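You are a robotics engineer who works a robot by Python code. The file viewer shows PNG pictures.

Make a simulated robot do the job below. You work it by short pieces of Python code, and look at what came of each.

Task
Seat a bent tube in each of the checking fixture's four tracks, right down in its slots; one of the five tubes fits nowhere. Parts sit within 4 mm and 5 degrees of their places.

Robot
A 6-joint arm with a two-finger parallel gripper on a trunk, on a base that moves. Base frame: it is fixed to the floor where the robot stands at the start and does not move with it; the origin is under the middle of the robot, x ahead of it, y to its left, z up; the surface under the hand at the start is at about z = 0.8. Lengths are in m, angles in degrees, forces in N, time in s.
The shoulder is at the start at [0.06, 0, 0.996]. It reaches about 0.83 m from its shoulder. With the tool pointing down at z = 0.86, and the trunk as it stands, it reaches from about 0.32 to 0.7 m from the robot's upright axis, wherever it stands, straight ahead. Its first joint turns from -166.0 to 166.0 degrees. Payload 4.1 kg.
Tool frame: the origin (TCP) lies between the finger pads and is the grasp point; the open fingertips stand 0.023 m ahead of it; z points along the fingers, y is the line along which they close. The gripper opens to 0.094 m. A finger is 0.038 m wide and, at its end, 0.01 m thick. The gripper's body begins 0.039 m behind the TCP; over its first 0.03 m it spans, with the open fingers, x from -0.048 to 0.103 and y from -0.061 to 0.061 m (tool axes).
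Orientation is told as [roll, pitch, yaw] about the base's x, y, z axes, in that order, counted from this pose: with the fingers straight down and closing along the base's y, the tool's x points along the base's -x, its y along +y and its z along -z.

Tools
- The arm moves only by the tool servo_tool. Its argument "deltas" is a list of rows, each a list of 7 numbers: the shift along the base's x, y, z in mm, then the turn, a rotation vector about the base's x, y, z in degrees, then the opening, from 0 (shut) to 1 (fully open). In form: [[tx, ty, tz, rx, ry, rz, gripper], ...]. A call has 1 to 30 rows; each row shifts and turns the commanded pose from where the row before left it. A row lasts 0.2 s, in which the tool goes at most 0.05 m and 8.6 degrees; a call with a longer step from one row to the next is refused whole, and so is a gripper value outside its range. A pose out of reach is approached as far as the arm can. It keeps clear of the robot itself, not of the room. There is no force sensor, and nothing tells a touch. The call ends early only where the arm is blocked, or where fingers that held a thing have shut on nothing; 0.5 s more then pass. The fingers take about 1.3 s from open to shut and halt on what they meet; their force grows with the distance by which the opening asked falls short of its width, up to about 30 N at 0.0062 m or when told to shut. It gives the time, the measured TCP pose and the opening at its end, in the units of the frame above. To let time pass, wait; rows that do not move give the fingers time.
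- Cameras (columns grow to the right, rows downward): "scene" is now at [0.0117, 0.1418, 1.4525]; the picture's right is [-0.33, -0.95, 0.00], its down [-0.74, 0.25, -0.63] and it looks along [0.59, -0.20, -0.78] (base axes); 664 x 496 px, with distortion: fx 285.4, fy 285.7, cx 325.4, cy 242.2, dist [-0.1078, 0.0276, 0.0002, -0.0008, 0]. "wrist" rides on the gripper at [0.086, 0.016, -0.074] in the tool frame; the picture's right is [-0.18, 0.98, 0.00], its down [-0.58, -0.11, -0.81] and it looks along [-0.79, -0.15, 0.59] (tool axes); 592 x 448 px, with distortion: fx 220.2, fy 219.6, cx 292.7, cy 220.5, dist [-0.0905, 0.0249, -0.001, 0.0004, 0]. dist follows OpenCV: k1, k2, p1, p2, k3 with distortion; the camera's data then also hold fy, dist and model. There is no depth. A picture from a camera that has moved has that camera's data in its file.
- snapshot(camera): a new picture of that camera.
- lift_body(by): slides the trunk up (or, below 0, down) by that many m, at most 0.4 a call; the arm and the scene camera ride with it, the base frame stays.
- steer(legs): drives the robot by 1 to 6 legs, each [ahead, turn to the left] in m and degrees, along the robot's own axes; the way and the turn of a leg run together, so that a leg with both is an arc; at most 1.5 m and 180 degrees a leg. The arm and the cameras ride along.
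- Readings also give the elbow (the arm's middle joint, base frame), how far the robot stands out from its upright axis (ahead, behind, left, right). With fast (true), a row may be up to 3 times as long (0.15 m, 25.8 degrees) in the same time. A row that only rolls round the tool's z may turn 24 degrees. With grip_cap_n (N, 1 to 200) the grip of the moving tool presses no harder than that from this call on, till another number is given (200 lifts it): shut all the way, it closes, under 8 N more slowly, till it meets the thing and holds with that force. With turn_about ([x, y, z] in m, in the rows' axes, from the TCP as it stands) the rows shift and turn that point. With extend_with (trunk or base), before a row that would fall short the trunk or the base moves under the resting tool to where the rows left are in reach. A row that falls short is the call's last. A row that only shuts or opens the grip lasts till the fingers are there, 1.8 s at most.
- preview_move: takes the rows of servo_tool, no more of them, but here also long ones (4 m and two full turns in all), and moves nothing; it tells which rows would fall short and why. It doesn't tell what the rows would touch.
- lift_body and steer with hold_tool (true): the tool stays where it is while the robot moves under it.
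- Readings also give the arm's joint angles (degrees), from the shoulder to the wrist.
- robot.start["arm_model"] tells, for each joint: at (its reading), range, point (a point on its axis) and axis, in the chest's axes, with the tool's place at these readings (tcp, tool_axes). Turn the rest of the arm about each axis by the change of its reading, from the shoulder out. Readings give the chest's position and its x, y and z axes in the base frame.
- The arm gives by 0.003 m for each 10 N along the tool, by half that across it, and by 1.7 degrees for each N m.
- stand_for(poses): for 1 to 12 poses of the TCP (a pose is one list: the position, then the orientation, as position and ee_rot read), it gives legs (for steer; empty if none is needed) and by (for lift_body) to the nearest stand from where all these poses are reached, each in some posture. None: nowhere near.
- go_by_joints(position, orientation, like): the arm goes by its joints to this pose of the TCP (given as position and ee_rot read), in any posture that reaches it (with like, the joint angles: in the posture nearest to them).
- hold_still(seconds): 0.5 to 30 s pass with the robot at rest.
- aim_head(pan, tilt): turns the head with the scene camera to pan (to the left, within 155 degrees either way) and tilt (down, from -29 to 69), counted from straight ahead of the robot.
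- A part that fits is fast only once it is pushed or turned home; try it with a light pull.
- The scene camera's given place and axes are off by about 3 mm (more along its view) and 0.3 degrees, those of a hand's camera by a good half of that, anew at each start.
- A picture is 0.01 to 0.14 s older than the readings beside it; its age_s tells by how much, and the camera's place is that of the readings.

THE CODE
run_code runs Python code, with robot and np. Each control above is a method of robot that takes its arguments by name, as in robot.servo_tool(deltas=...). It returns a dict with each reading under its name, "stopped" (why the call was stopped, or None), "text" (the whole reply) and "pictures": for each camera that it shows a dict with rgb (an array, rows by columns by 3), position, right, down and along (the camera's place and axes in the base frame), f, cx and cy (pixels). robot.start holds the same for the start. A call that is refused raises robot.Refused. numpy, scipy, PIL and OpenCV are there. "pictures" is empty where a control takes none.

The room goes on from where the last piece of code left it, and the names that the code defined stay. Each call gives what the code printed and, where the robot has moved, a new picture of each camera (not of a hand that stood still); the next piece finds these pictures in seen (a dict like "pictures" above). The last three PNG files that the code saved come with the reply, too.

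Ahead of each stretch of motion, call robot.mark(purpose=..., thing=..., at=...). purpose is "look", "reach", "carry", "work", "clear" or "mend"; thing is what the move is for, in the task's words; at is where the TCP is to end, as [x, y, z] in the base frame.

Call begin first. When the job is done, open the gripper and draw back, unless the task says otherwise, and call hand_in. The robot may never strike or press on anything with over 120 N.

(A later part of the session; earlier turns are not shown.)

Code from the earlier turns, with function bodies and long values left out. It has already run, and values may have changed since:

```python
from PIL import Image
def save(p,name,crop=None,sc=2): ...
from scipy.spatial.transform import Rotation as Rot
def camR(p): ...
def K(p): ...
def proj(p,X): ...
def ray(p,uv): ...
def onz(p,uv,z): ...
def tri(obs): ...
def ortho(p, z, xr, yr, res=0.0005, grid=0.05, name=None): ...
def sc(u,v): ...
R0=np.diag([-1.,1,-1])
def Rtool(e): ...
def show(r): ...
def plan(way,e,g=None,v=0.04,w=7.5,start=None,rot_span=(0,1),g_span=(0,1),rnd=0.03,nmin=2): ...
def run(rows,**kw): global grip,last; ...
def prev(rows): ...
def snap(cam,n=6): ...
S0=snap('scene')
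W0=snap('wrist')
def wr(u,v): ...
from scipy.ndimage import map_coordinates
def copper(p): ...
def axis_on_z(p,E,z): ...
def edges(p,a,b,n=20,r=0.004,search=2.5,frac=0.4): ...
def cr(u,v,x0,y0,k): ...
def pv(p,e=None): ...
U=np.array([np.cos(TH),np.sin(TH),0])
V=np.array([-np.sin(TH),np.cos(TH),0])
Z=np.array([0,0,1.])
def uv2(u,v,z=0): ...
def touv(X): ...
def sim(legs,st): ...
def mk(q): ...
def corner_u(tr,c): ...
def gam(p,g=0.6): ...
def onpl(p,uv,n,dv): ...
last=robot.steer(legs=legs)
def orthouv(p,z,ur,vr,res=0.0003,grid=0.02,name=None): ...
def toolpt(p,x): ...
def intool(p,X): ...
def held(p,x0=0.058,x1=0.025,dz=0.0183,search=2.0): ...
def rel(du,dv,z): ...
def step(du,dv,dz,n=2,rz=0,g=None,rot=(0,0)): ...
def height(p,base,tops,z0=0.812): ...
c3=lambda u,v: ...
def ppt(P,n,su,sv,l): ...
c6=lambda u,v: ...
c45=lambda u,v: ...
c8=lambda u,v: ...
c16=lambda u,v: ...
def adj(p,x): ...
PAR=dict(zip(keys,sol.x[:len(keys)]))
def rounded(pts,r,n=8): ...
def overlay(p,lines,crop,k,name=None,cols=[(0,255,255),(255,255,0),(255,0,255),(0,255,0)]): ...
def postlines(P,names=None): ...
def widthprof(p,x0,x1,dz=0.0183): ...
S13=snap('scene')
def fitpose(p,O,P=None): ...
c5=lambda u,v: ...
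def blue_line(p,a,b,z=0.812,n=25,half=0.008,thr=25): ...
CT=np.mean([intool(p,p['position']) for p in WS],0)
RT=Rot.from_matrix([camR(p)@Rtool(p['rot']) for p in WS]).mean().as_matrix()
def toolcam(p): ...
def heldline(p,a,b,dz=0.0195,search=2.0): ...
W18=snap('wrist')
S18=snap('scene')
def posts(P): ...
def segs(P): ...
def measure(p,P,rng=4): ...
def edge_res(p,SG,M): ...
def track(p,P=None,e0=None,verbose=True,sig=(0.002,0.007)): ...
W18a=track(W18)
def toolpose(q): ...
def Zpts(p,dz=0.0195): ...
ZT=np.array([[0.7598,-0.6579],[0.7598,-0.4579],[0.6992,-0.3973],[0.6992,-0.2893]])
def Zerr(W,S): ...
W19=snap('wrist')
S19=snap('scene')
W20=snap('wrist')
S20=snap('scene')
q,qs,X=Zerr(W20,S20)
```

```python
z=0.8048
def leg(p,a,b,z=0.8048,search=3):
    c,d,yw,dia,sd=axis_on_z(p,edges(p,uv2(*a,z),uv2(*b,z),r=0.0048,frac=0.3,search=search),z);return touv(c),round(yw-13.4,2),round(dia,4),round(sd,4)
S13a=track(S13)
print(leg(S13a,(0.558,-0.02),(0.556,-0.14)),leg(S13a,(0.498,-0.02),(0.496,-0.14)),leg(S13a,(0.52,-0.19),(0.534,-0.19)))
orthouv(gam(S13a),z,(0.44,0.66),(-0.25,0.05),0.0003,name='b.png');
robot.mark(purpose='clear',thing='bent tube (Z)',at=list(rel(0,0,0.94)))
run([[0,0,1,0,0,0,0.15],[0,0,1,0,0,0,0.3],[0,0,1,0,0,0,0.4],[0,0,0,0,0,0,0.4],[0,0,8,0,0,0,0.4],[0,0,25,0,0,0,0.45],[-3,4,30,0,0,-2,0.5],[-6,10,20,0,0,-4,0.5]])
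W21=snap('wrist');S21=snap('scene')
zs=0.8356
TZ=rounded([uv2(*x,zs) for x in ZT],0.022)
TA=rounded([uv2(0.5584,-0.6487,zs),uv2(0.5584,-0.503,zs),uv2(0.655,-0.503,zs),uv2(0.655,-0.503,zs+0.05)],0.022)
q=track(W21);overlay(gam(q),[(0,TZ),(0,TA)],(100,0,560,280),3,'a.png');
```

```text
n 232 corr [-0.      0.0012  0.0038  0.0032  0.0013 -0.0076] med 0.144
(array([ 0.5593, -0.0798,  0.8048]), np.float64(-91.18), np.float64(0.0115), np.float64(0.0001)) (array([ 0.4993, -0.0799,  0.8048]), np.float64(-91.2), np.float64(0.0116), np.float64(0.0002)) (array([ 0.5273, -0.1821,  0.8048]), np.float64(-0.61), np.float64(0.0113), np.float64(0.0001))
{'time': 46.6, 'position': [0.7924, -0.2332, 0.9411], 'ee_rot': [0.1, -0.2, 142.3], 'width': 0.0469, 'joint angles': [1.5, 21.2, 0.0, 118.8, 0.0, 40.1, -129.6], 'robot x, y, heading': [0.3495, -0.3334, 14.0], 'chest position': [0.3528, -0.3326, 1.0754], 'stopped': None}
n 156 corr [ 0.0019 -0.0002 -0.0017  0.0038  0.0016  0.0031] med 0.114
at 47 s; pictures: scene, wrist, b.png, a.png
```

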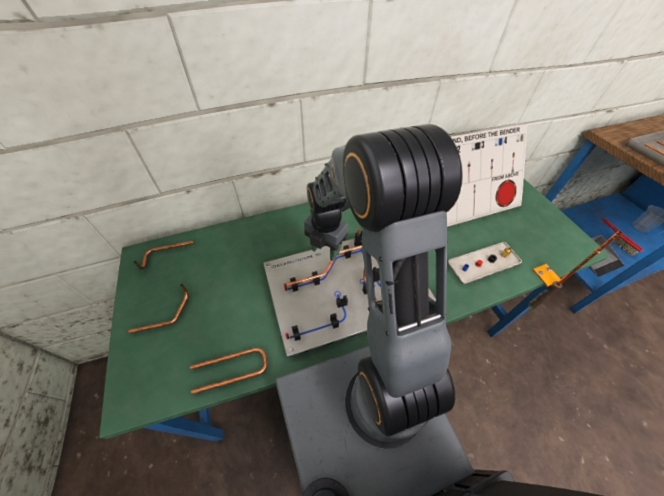

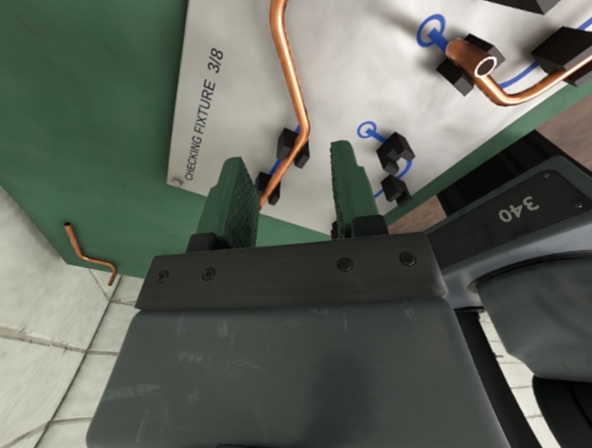

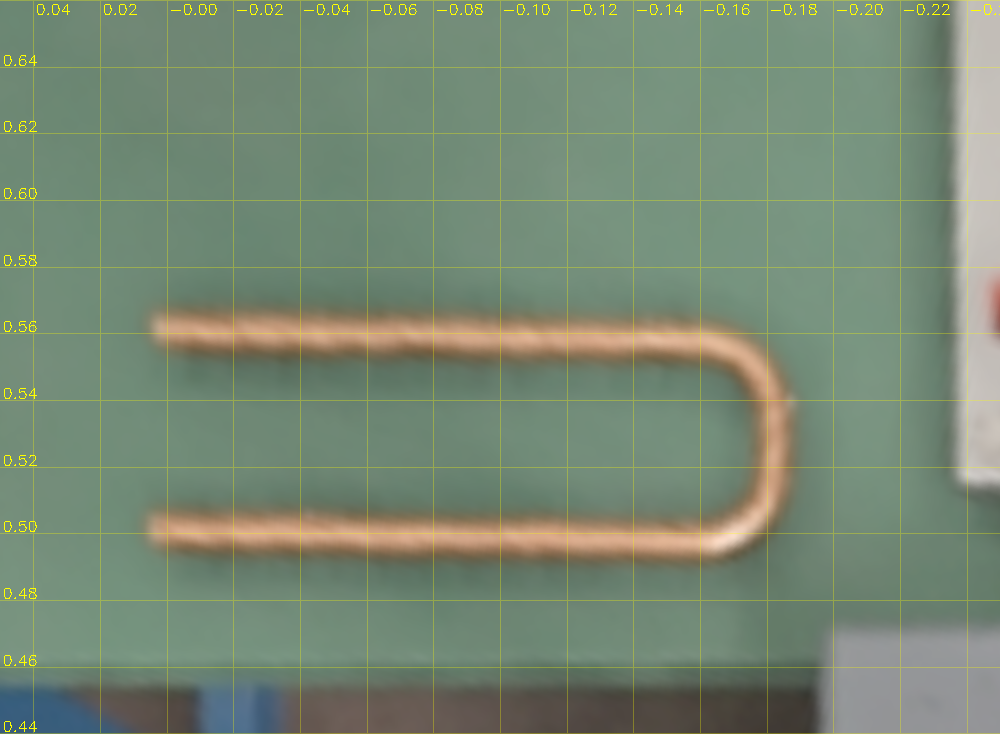

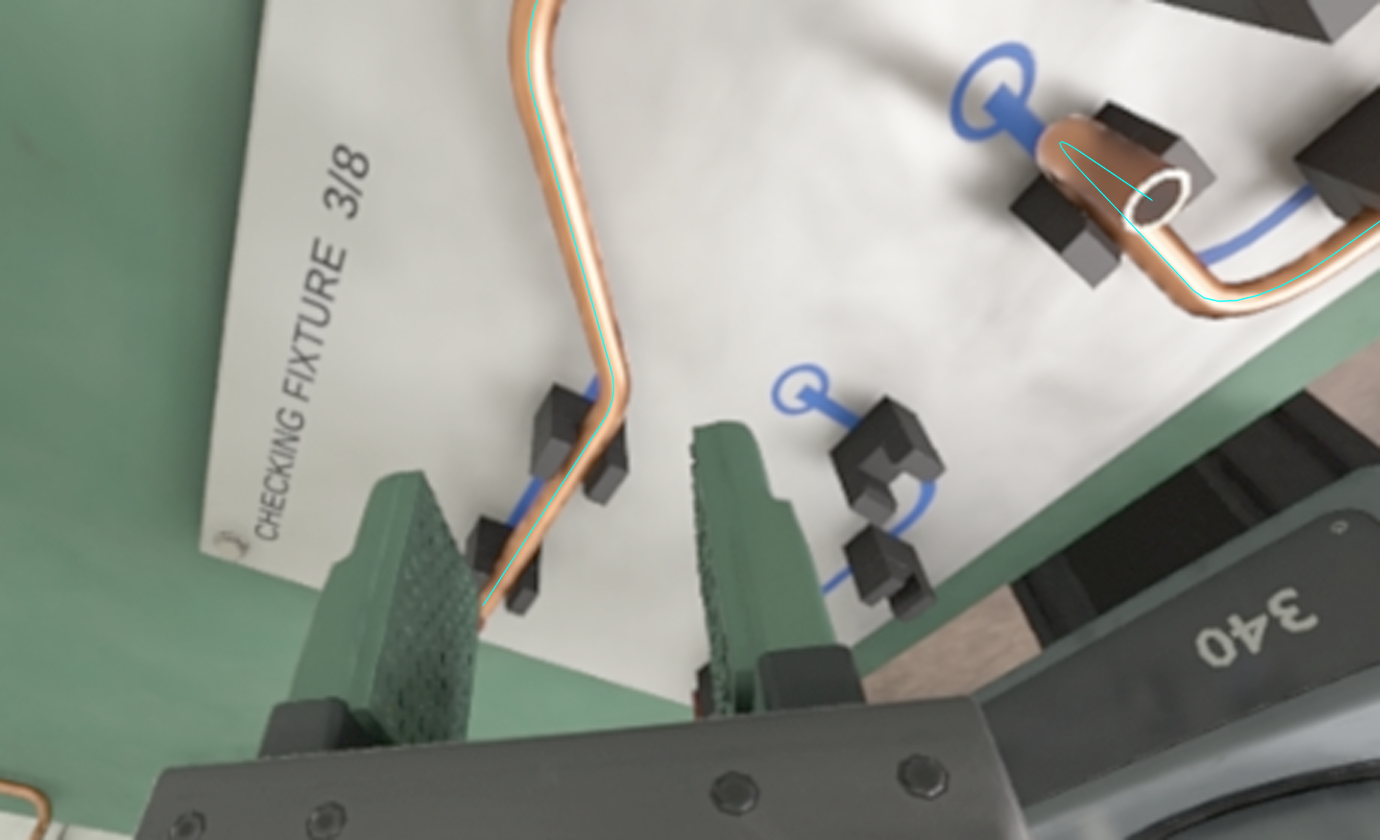

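```python
rows=plan([uv2(0.57,-0.155,0.935),uv2(0.5585,-0.12,0.88)],[0,0,102.2],g=0.4,rnd=0.04);prev(rows)
robot.mark(purpose='reach',thing='bent tube (U)',at=list(uv2(0.5588,-0.104,0.823)))
run(rows)
W22=snap('wrist');print(touv(last['position']))
p=W22
print(leg(p,(0.558,-0.06),(0.557,-0.15)),leg(p,(0.498,-0.11),(0.497,-0.15)),leg(p,(0.522,-0.182),(0.532,-0.182),search=2.2))
orthouv(gam(p),0.8048,(0.44,0.66),(-0.25,0.05),0.0003,name='b.png');
```

```text
12 every row is in reach
{'time': 49.4, 'position': [0.5725, 0.0132, 0.8795], 'ee_rot': [-0.3, 0.5, 102.0], 'width': 0.0384, 'joint angles': [-50.3, 27.5, 0.0, 124.1, -1.0, 28.6, -36.8], 'robot x, y, heading': [0.3495, -0.3334, 14.0], 'chest position': [0.3525, -0.3325, 1.0754], 'stopped': None}
[ 0.56   -0.1198  0.8795]
Traceback (most recent call last):
  File "code39", line 7, in <module>
    print(leg(p,(0.558,-0.06),(0.557,-0.15)),leg(p,(0.498,-0.11),(0.497,-0.15)),leg(p,(0.522,-0.182),(0.532,-0.182),search=2.2))
                                                                                ~~~^^^^^^^^^^^^^^^^^^^^^^^^^^^^^^^^^^^^^^^^^^^^
  File "code38", line 4, in leg
    c,d,yw,dia,sd=axis_on_z(p,edges(p,uv2(*a,z),uv2(*b,z),r=0.0048,frac=0.3,search=search),z);return touv(c),round(yw-13.4,2),round(dia,4),round(sd,4)
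                  ~~~~~~~~~^^^^^^^^^^^^^^^^^^^^^^^^^^^^^^^^^^^^^^^^^^^^^^^^^^^^^^^^^^^^^^^^^^
  File "code7", line 18, in axis_on_z
    d0=ray(p,E[:,0]);d1=ray(p,E[:,1]);m=d0+d1;o=p['position'];X=o+m*((z-o[2])/m[:,2])[:,None]
             ~^^^^^
IndexError: too many indices for array: array is 1-dimensional, but 2 were indexed
at 49 s; pictures: scene, wrist
```

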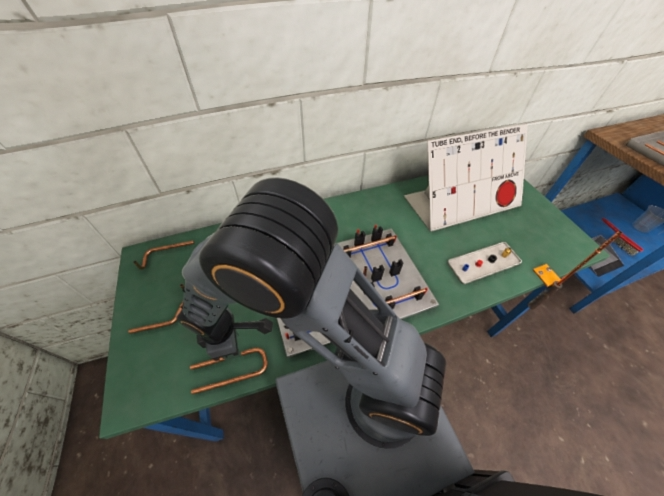

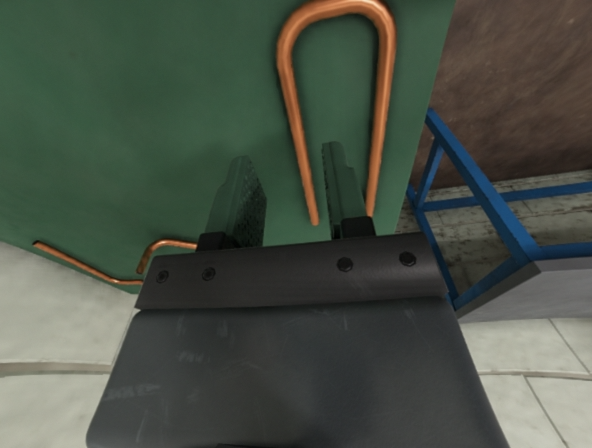

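```python
S22=snap('scene');p=W22
print(leg(p,(0.558,-0.06),(0.557,-0.15)),leg(p,(0.498,-0.11),(0.497,-0.15)))
orthouv(gam(p),0.8048,(0.44,0.66),(-0.25,0.05),0.0003,name='b.png');
qs=track(S22);overlay(gam(qs),[(0,TZ),(0,TA)],(335,218,445,322),10,'a.png');
print(intool(p,uv2(*leg(p,(0.558,-0.06),(0.557,-0.15))[0])),heldline(p,(-0.04,0),(0.03,0),dz=0.0735))
```

```text
(array([ 0.557 , -0.105 ,  0.8048]), np.float64(-90.99), np.float64(0.0095), np.float64(0.0001)) (array([ 0.4962, -0.1298,  0.8048]), np.float64(-90.82), np.float64(0.0093), np.float64(0.0))
n 123 corr [ 0.0003  0.0034  0.0047  0.0002  0.0023 -0.0073] med 0.153
[-0.0154  0.0037  0.0746] (array([-0.0048,  0.0024,  0.0735]), array([ 1.    , -0.0022, -0.    ]), np.float64(-0.12), np.float64(9.3))
at 49 s; pictures: b.png, a.png
```

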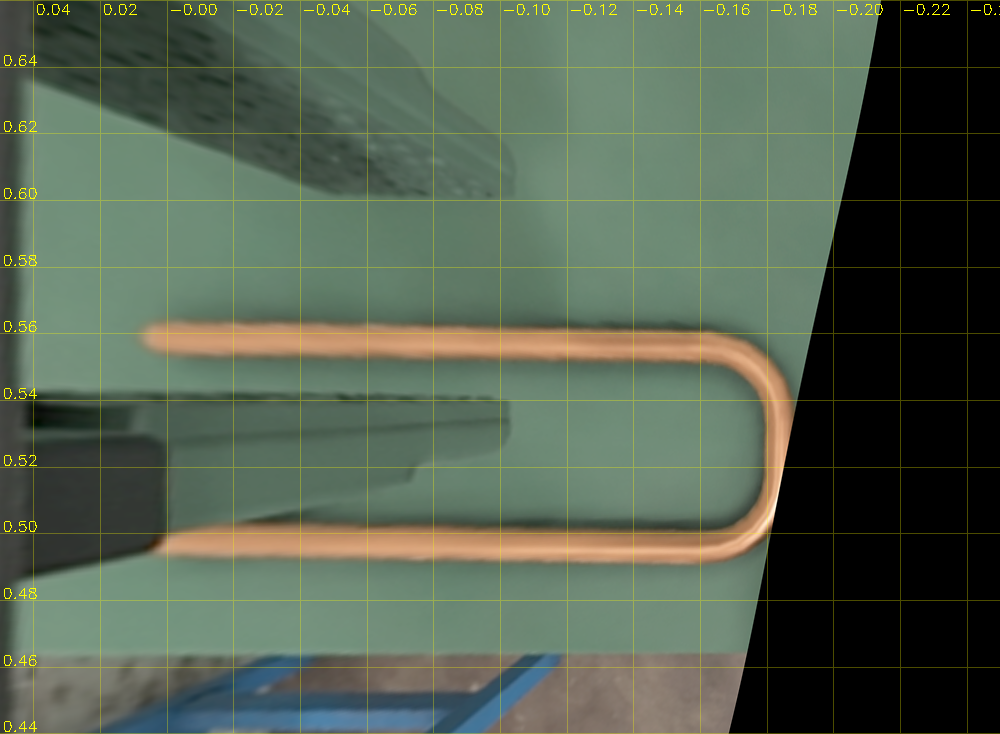

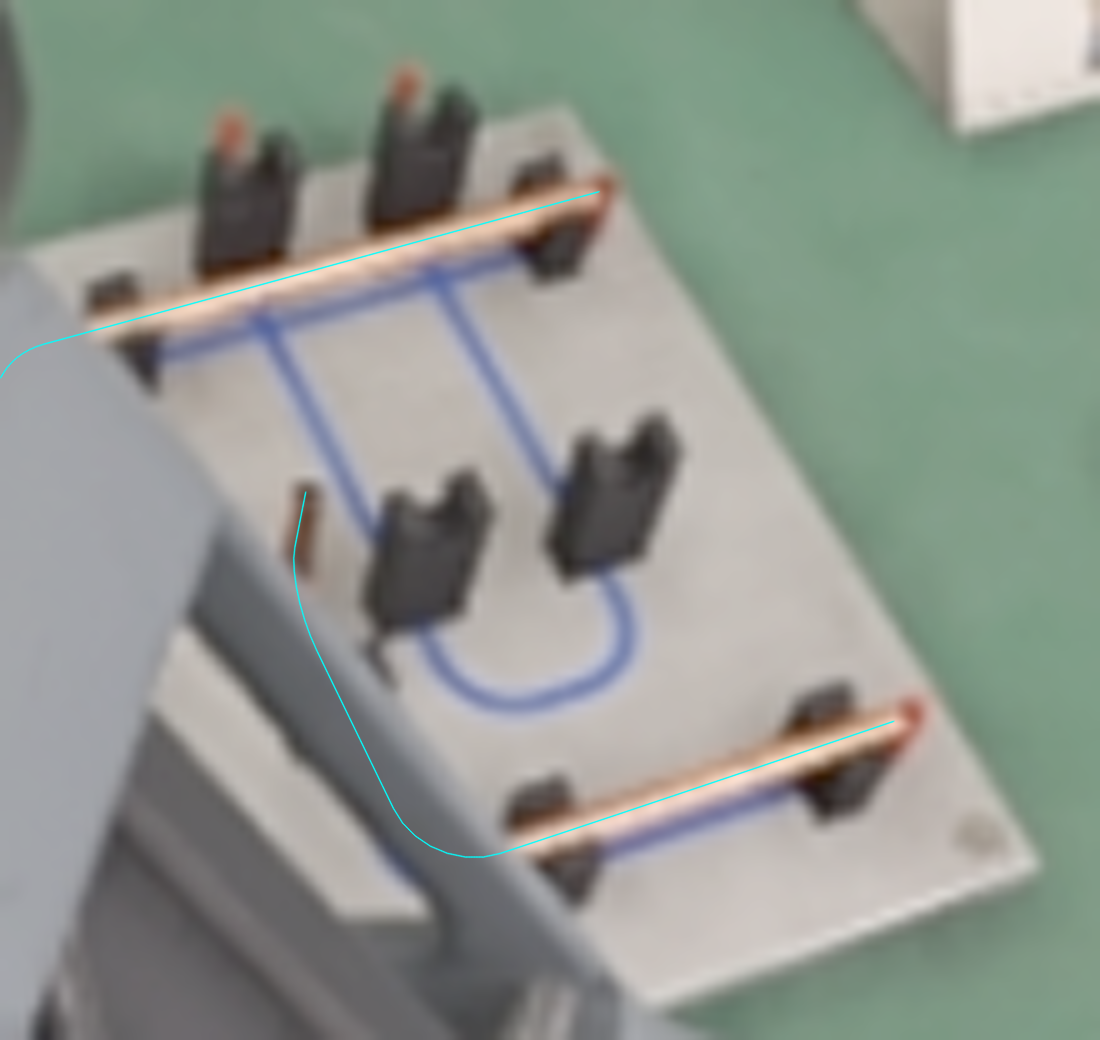

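```python
t=uv2(0.5555,-0.1085,0.8225)
robot.mark(purpose='reach',thing='bent tube (U)',at=list(t))
rows=plan([uv2(0.5555,-0.1085,0.845),t],[0,0,102.4],g=0.27,v=0.025);prev(rows)
run(rows)
W23=snap('wrist');print(touv(last['position']),heldline(W23,(0.0,0),(0.045,0)))
if abs(heldline(W23,(0.0,0),(0.045,0))[0][1]+0.002)<0.005:
    run([[0,0,0,0,0,0,0]])
    W24=snap('wrist');S24=snap('scene')
    save(np.hstack([gam(q)['rgb'][0:260,220:470] for q in (W23,W24)]),'a.png',None,3)
```

```text
4 every row is in reach
{'time': 50.9, 'position': [0.565, 0.0225, 0.8236], 'ee_rot': [-0.1, -0.3, 102.7], 'width': 0.0243, 'joint angles': [-51.4, 37.5, 0.0, 121.4, 0.6, 20.9, -37.6], 'robot x, y, heading': [0.3495, -0.3334, 14.0], 'chest position': [0.3525, -0.3324, 1.0754], 'stopped': None}
[ 0.5548 -0.1091  0.8236] (array([ 0.0223, -0.0016,  0.0195]), array([ 1.    ,  0.0034, -0.    ]), np.float64(0.19), np.float64(9.13))
{'time': 51.5, 'position': [0.5651, 0.0226, 0.8236], 'ee_rot': [-0.1, -0.3, 102.7], 'width': 0.0084, 'joint angles': [-51.5, 37.5, 0.0, 121.4, 0.6, 20.9, -37.5], 'robot x, y, heading': [0.3495, -0.3334, 14.0], 'chest position': [0.3525, -0.3324, 1.0754], 'stopped': None}
at 52 s; pictures: scene, wrist, a.png
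```

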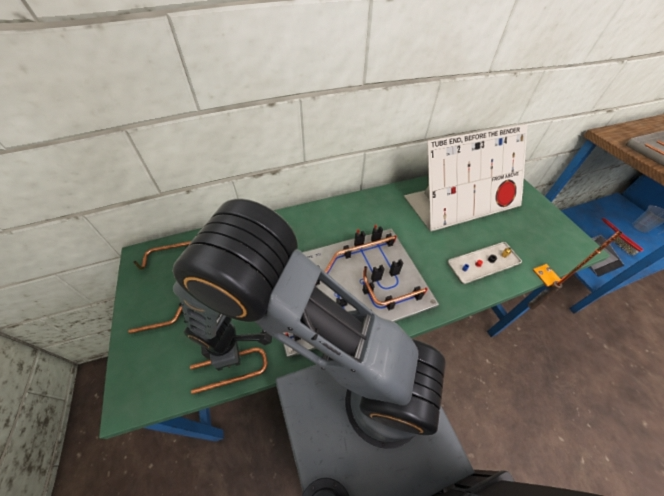

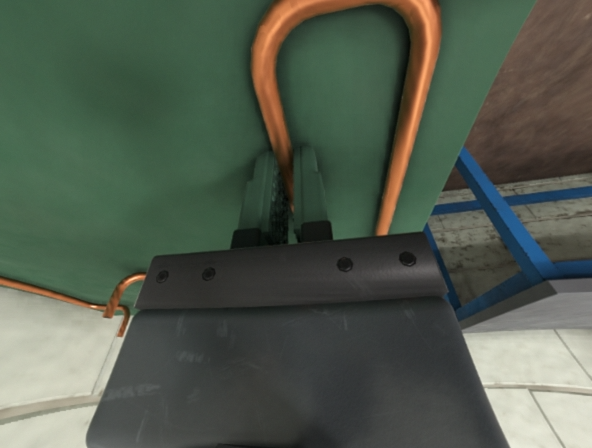

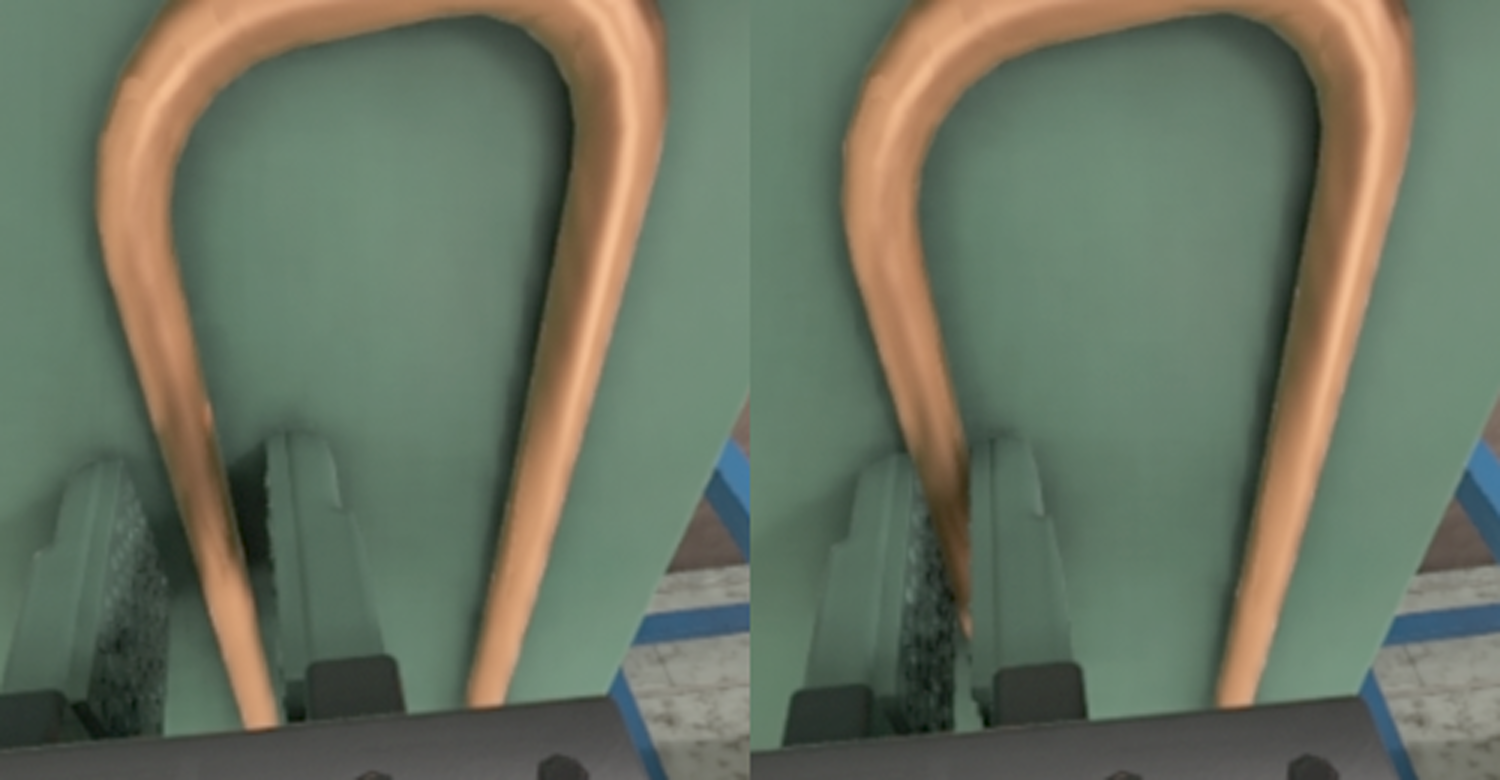

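```python
def Upts(p,dz=0.0197):
    l1=heldline(p,(0.02,-0.002),(0.048,-0.002),dz);l2=heldline(p,(-0.05,0.058),(0.02,0.058),dz)
    q=toolcam(p);im=p['rgb'].astype(float);F=im[...,0]-im[...,1];xs=np.linspace(0.06,0.074,141);o=[]
    for y in np.linspace(0.022,0.032,6):
        uv=proj(q,np.c_[xs,0*xs-y,0*xs-dz]);ok=uv[:,1]>0.5;f=map_coordinates(F,[uv[ok,1],uv[ok,0]],order=1);lo=max(f.min(),-10);o.append(xs[np.argmax(f>lo+0.3*(f.max()-lo))])
    xb=np.median(o)+0.0047;print(l1,l2,xb)
    d=np.array([1,0.003,0]);a=l1[0]+d*(xb-l1[0][0]);b=l2[0]+d*(xb-l2[0][0])
    return np.array([a-d*0.19,a,b,b-d*0.19])
UP=Upts(W24);print(UP)
UT=np.array([[0.7985,-0.6034],[0.6085,-0.6034],[0.6085,-0.5432],[0.7985,-0.5432]])
Rt=Rtool([0,0,13.6]);tU=uv2(*UT[1],0.8627)-Rt@UP[1];print(touv(tU))
t=tU.copy();t[2]=0.925;w=tU.copy();w[2]=0.96
rows=plan([rel(0.005,0,0.95),w,t],[0,0,13.6],rot_span=(0.15,0.88),rnd=0.05,v=0.045);prev(rows)
robot.mark(purpose='carry',thing='bent tube (U)',at=list(tU))
run(rows)
W25=snap('wrist');S25=snap('scene');print(touv(last['position']))
def Uerr(W,pts=None):
    q=track(W);o,R=toolpose(q);X=touv(o+(Upts(W) if pts is None else pts)@R.T);print('tool',touv(o),Rot.from_matrix(R@R0).as_euler('xyz',degrees=True))
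    print('err mm',((X[:,:2]-UT)*1000).round(1).tolist(),'z',X[:,2]);return q,X
q,X=Uerr(W25,UP)
overlay(gam(q),postlines(PAR,['T1','T2','T3','T4','A3','Z3','Z4']),(120,0,580,280),3,'a.png');
```

```text
(array([ 0.034 , -0.002 ,  0.0197]), array([ 1.    ,  0.0008, -0.    ]), np.float64(0.05), np.float64(9.35)) (array([-0.0154,  0.059 ,  0.0197]), array([1.    , 0.0081, 0.    ]), np.float64(0.46), np.float64(8.86)) 0.07509999999999999
[[-0.1149 -0.0025  0.0197]
 [ 0.0751 -0.0019  0.0197]
 [ 0.0751  0.0593  0.0197]
 [-0.1149  0.0587  0.0197]]
[ 0.6836 -0.6012  0.8824]
19 every row is in reach
{'time': 55.6, 'position': [0.8035, -0.427, 0.9237], 'ee_rot': [0.2, 0.0, 13.8], 'width': 0.0084, 'joint angles': [29.7, 25.7, 0.0, 115.5, 0.2, 38.9, -29.6], 'robot x, y, heading': [0.3495, -0.3334, 14.0], 'chest position': [0.3526, -0.3325, 1.0754], 'stopped': None}
[ 0.6827 -0.6016  0.9237]
n 141 corr [ 0.001   0.0025 -0.0005 -0.0036 -0.0019 -0.0037] med 0.127
tool [ 0.6854 -0.6003  0.9242] [-0.032  -0.0265 13.6916]
err mm [[1.8, 1.2], [1.8, 0.8], [1.5, 1.9], [1.5, 2.3]] z [0.9046 0.9045 0.9045 0.9046]
at 56 s; pictures: scene, wrist, a.png
```

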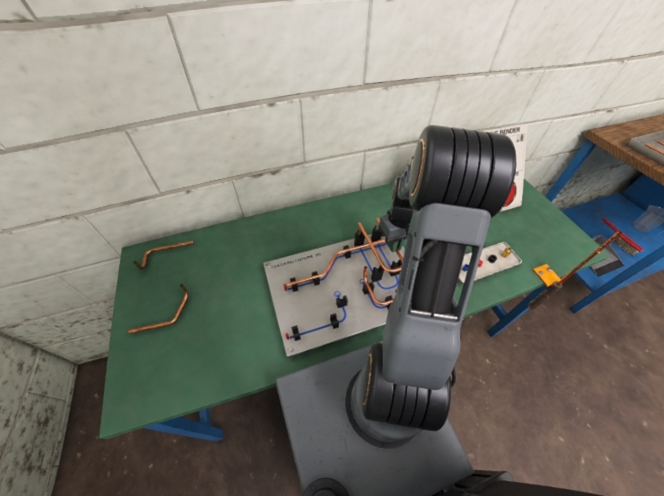

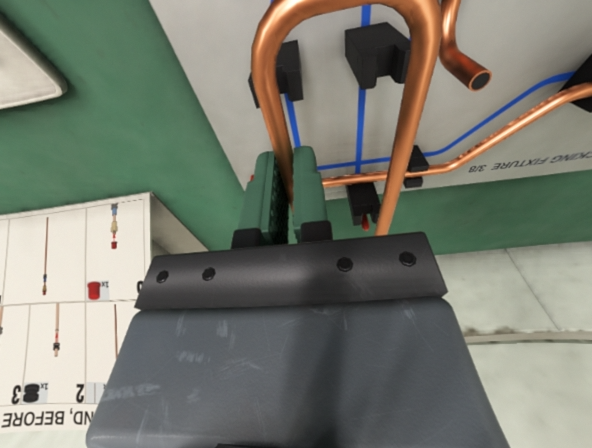

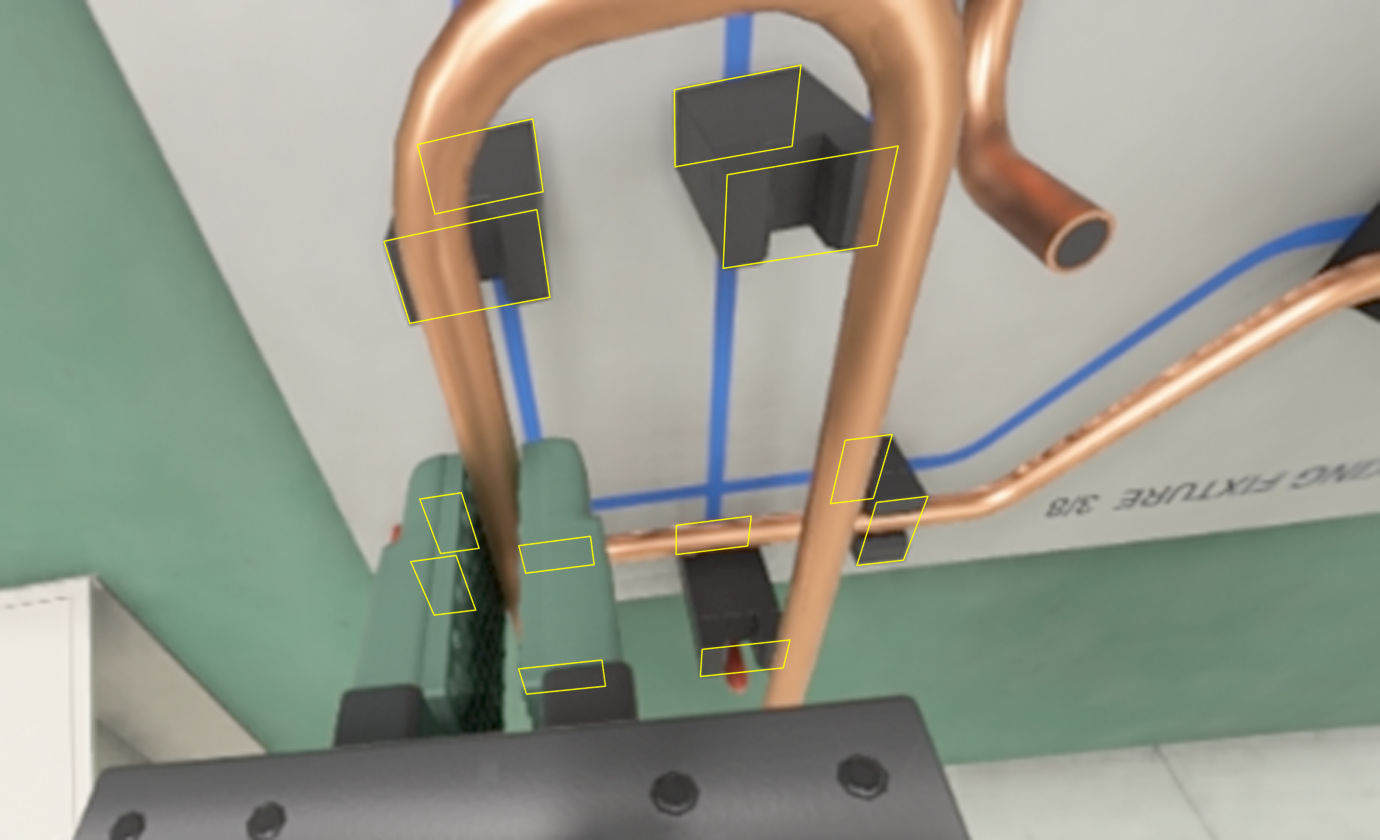

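```python
Upts(W25)
run(step(-1.5,-1.0,-15,n=2,rz=-0.1)+step(-0.4,-0.2,-9,n=1))
W26=snap('wrist');S26=snap('scene');print(touv(last['position']))
q,X=Uerr(W26,UP)
overlay(gam(q),postlines(PAR,['T1','T2','T4']),(120,0,580,280),3,'a.png');
qs=track(S26);overlay(gam(qs),[(0,rounded(X@np.array([U,V,Z]),0.022))],(335,210,425,310),10,'b.png');
```

```text
(array([ 0.034 , -0.002 ,  0.0197]), array([ 1.    ,  0.0016, -0.    ]), np.float64(0.09), np.float64(10.23)) (array([-0.0162,  0.0587,  0.0197]), array([0.9999, 0.0125, 0.    ]), np.float64(0.72), np.float64(9.46)) 0.075
{'time': 56.6, 'position': [0.8021, -0.4281, 0.8995], 'ee_rot': [0.1, 0.0, 13.3], 'width': 0.0084, 'joint angles': [29.8, 28.9, 0.0, 116.0, 0.2, 35.2, -29.2], 'robot x, y, heading': [0.3495, -0.3334, 14.0], 'chest position': [0.3526, -0.3325, 1.0754], 'stopped': None}
[ 0.6811 -0.6023  0.8995]
n 129 corr [ 0.0011  0.0017 -0.0008 -0.0039 -0.0045 -0.0049] med 0.119
tool [ 0.6831 -0.6008  0.8982] [-0.0499 -0.1927 13.2225]
err mm [[-0.5, -0.3], [-0.5, 0.9], [-0.3, 1.9], [-0.3, 0.7]] z [0.8789 0.8782 0.8782 0.8788]
n 153 corr [-0.      0.002   0.0024  0.0026  0.0004 -0.0081] med 0.098
at 57 s; pictures: scene, wrist, a.png, b.png
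```

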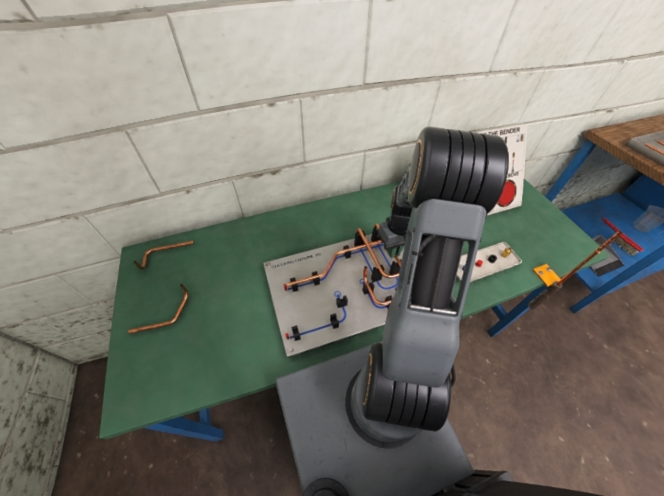

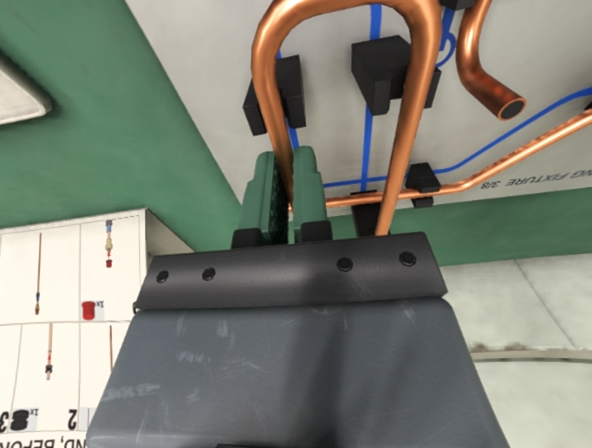

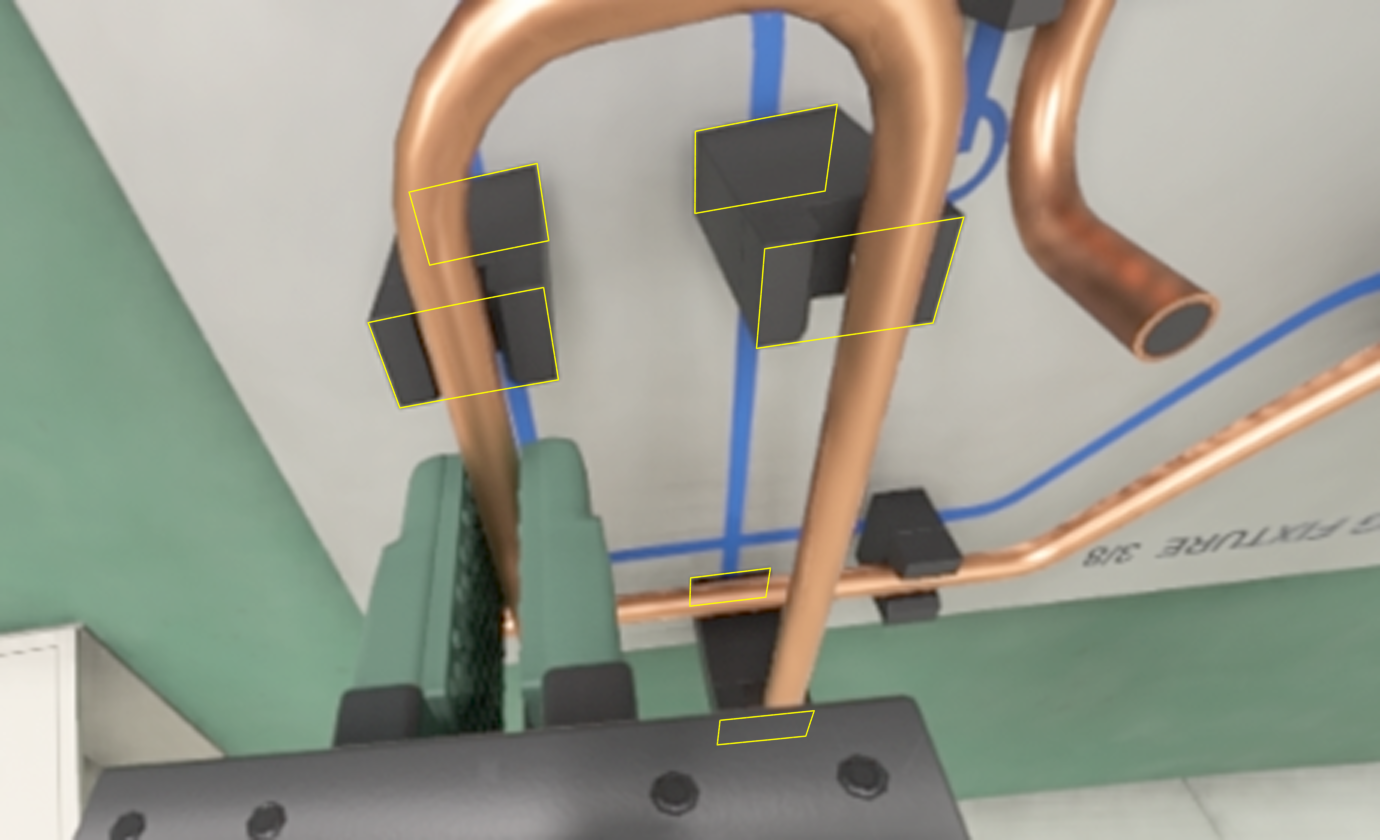

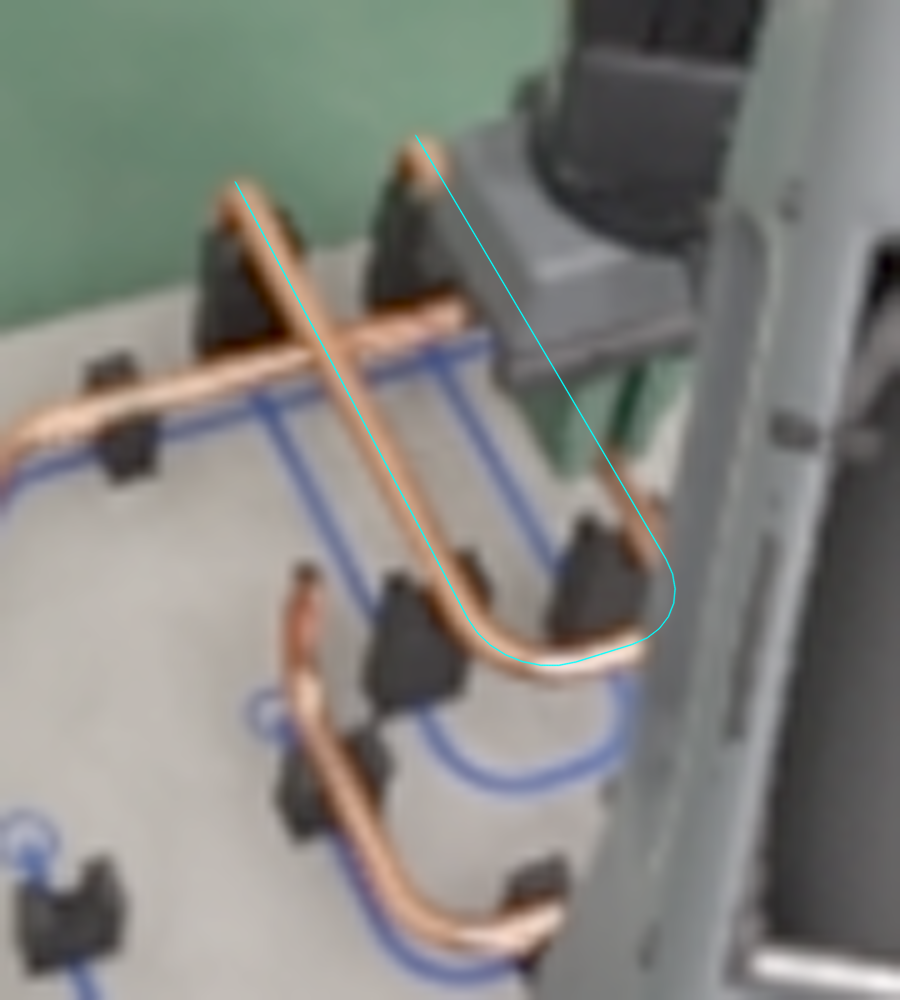

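```python
run(step(0,-0.3,-4,n=1,rz=0.45)+step(0,0,-12.5,n=3))
W27=snap('wrist');S27=snap('scene');print(touv(last['position']))
q,X=Uerr(W27,UP);Upts(W27)
zt=0.8627;TU=rounded([uv2(*x,zt) for x in UT],0.022)
overlay(gam(q),[(0,TU)],(120,0,580,280),3,'a.png');
qs=track(S27);overlay(gam(qs),[(0,TU)],(335,210,425,310),10,'b.png');
```

```text
{'time': 57.7, 'position': [0.8028, -0.4294, 0.8848], 'ee_rot': [0.1, -0.2, 13.9], 'width': 0.0084, 'joint angles': [29.9, 31.2, 0.0, 115.7, 0.3, 32.9, -29.9], 'robot x, y, heading': [0.3495, -0.3334, 14.0], 'chest position': [0.3525, -0.3325, 1.0755], 'stopped': None}
[ 0.6814 -0.6038  0.8848]
n 121 corr [-0.0003  0.0024 -0.0014 -0.0031  0.0008 -0.004 ] med 0.142
tool [ 0.6839 -0.6019  0.883 ] [-0.0304 -0.1644 13.649 ]
err mm [[0.4, -0.5], [0.4, -0.7], [0.1, 0.3], [0.1, 0.5]] z [0.8637 0.8631 0.8631 0.8636]
(array([ 0.034 , -0.0022,  0.0197]), array([ 1.    ,  0.0004, -0.    ]), np.float64(0.02), np.float64(8.91)) (array([-0.0043,  0.0589,  0.0197]), array([ 0.9999,  0.0106, -0.    ]), np.float64(0.6), np.float64(9.38)) 0.075
n 147 corr [-0.0001  0.001   0.0023  0.0038  0.0002 -0.0076] med 0.1
at 58 s; pictures: scene, wrist, a.png, b.png
```

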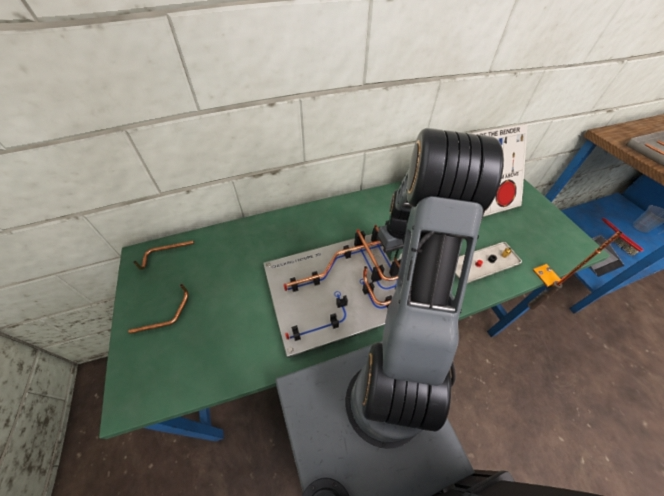

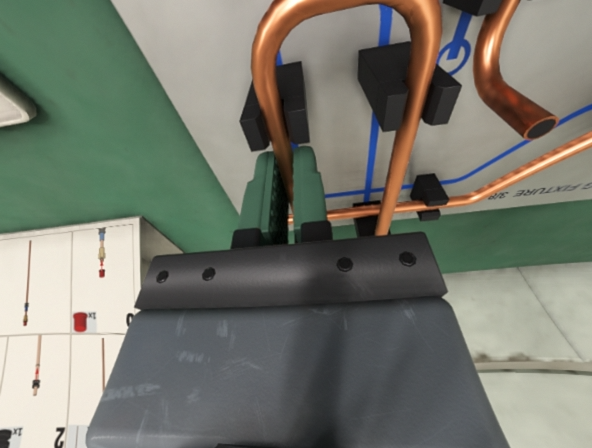

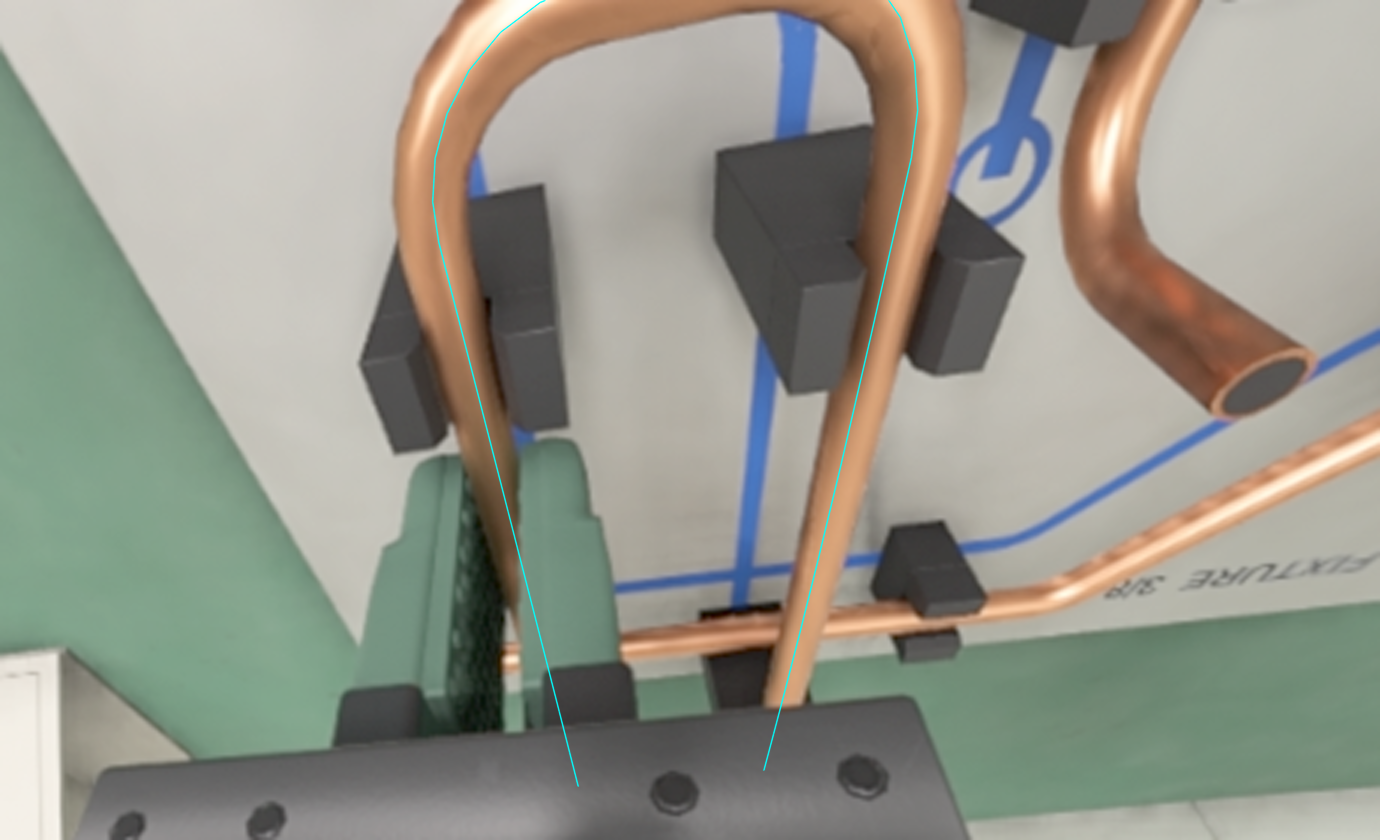

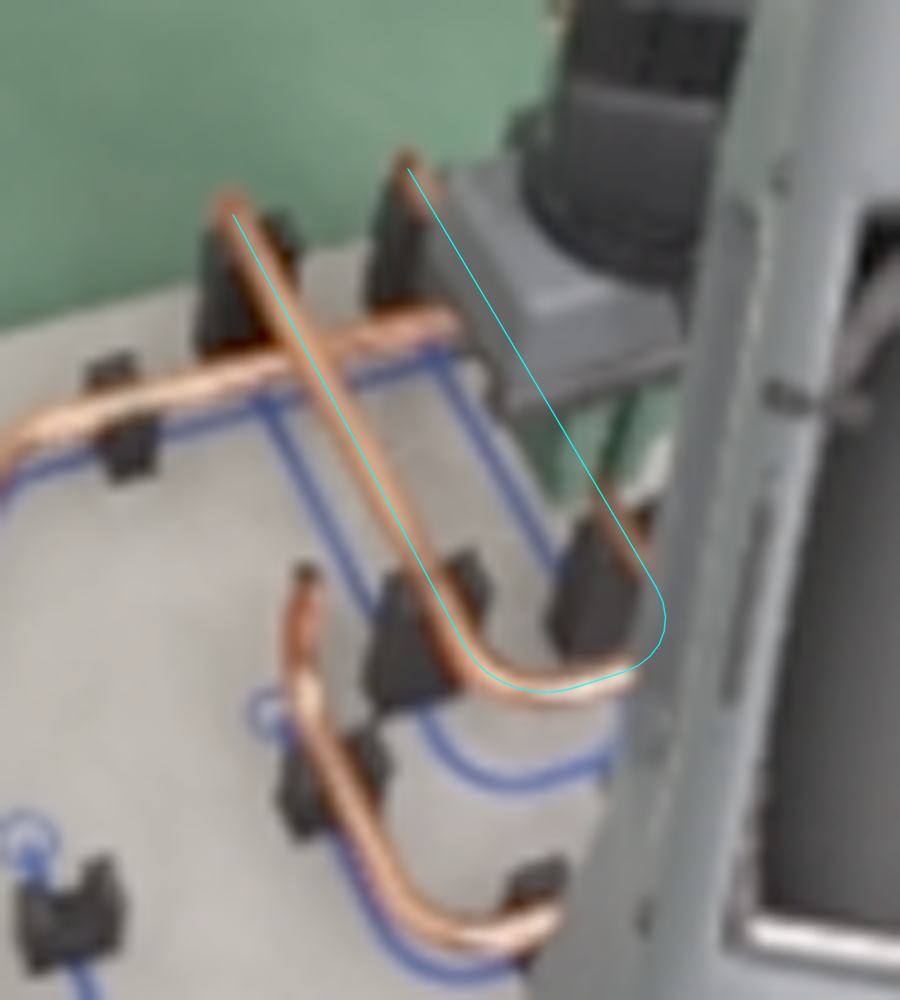

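```python
robot.mark(purpose='clear',thing='bent tube (U)',at=list(rel(0,0.02,0.975)))
run([[0,0,1,0,0,0,0.15],[0,0,1,0,0,0,0.3],[0,0,0,0,0,0,0.4],[0,0,0,0,0,0,0.4],[0,0,8,0,0,0,0.4],[0,0,25,0,0,0,0.4],[-2,5,32,0,0,1,0.4],[-4,14,22,0,0,3,0.4]])
W28=snap('wrist');S28=snap('scene')
q=track(W28);overlay(gam(q),[(0,TU),(0,TZ),(0,TA)],(120,0,580,280),3,'a.png');
S28a=track(S28);W21a=track(W21);W0a=track(W0);S0a=track(S0)
for nm,p in (('S28',S28a),('S0',S0a),('W18',W18a),('W21',W21a),('W22',W22)):
    try: print(nm,leg(p,(0.977,-0.005),(0.985,0.10),search=4))
    except Exception as e: print(nm,e)
    try: print(nm,leg(p,(0.935,0.13),(0.96,0.13),search=4))
    except Exception as e: print(nm,e)
Image.fromarray(np.vstack([np.hstack([orthouv(gam(p),0.8048,(0.86,1.08),(-0.06,0.22),0.0004) for p in r_]) for r_ in ((S28a,S0a),(W21a,W22))])).save('b.png')
save(gam(S28),'c.png',(80,380,300,470),6)
```

```text
{'time': 60.0, 'position': [0.7958, -0.4091, 0.974], 'ee_rot': [-0.1, -0.2, 17.6], 'width': 0.0374, 'joint angles': [27.5, 17.7, 0.0, 116.9, 0.1, 45.3, -31.1], 'robot x, y, heading': [0.3495, -0.3334, 14.0], 'chest position': [0.3527, -0.3327, 1.0754], 'stopped': None}
n 182 corr [ 0.0002  0.0024 -0.0013 -0.0028 -0.0013 -0.0031] med 0.097
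n 165 corr [-0.0002  0.0049  0.0037 -0.0008  0.0011 -0.0085] med 0.132
n 156 corr [ 0.0019 -0.0002 -0.0017  0.0038  0.0016  0.0031] med 0.114
n 146 corr [ 0.0014  0.0051  0.0013  0.0011 -0.0002 -0.0015] med 0.16
n 80 corr [-0.0014  0.0008  0.001   0.0071 -0.0021 -0.006 ] med 0.277
S28 (array([0.9832, 0.0479, 0.8048]), np.float64(85.43), np.float64(0.0138), np.float64(0.0002))
S28 (array([0.9491, 0.1342, 0.8048]), np.float64(-4.44), np.float64(0.0137), np.float64(0.0001))
S0 (array([0.9847, 0.0472, 0.8048]), np.float64(85.22), np.float64(0.0141), np.float64(0.0003))
S0 too many indices for array: array is 1-dimensional, but 2 were indexed
W18 (array([0.982 , 0.0488, 0.8048]), np.float64(86.03), np.float64(0.0095), np.float64(0.0001))
W18 (array([0.9476, 0.1303, 0.8048]), np.float64(-2.79), np.float64(0.0098), np.float64(0.0002))
W21 (array([0.9828, 0.0495, 0.8048]), np.float64(85.66), np.float64(0.01), np.float64(0.0001))
W21 (array([0.9479, 0.1313, 0.8048]), np.float64(-4.58), np.float64(0.0103), np.float64(0.0002))
W22 (array([0.9812, 0.0476, 0.8048]), np.float64(85.25), np.float64(0.0093), np.float64(0.0002))
W22 (array([0.952 , 0.1345, 0.8048]), np.float64(-1.66), np.float64(0.0097), np.float64(0.0001))
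at 60 s; pictures: scene, wrist, a.png, b.png, c.png
```

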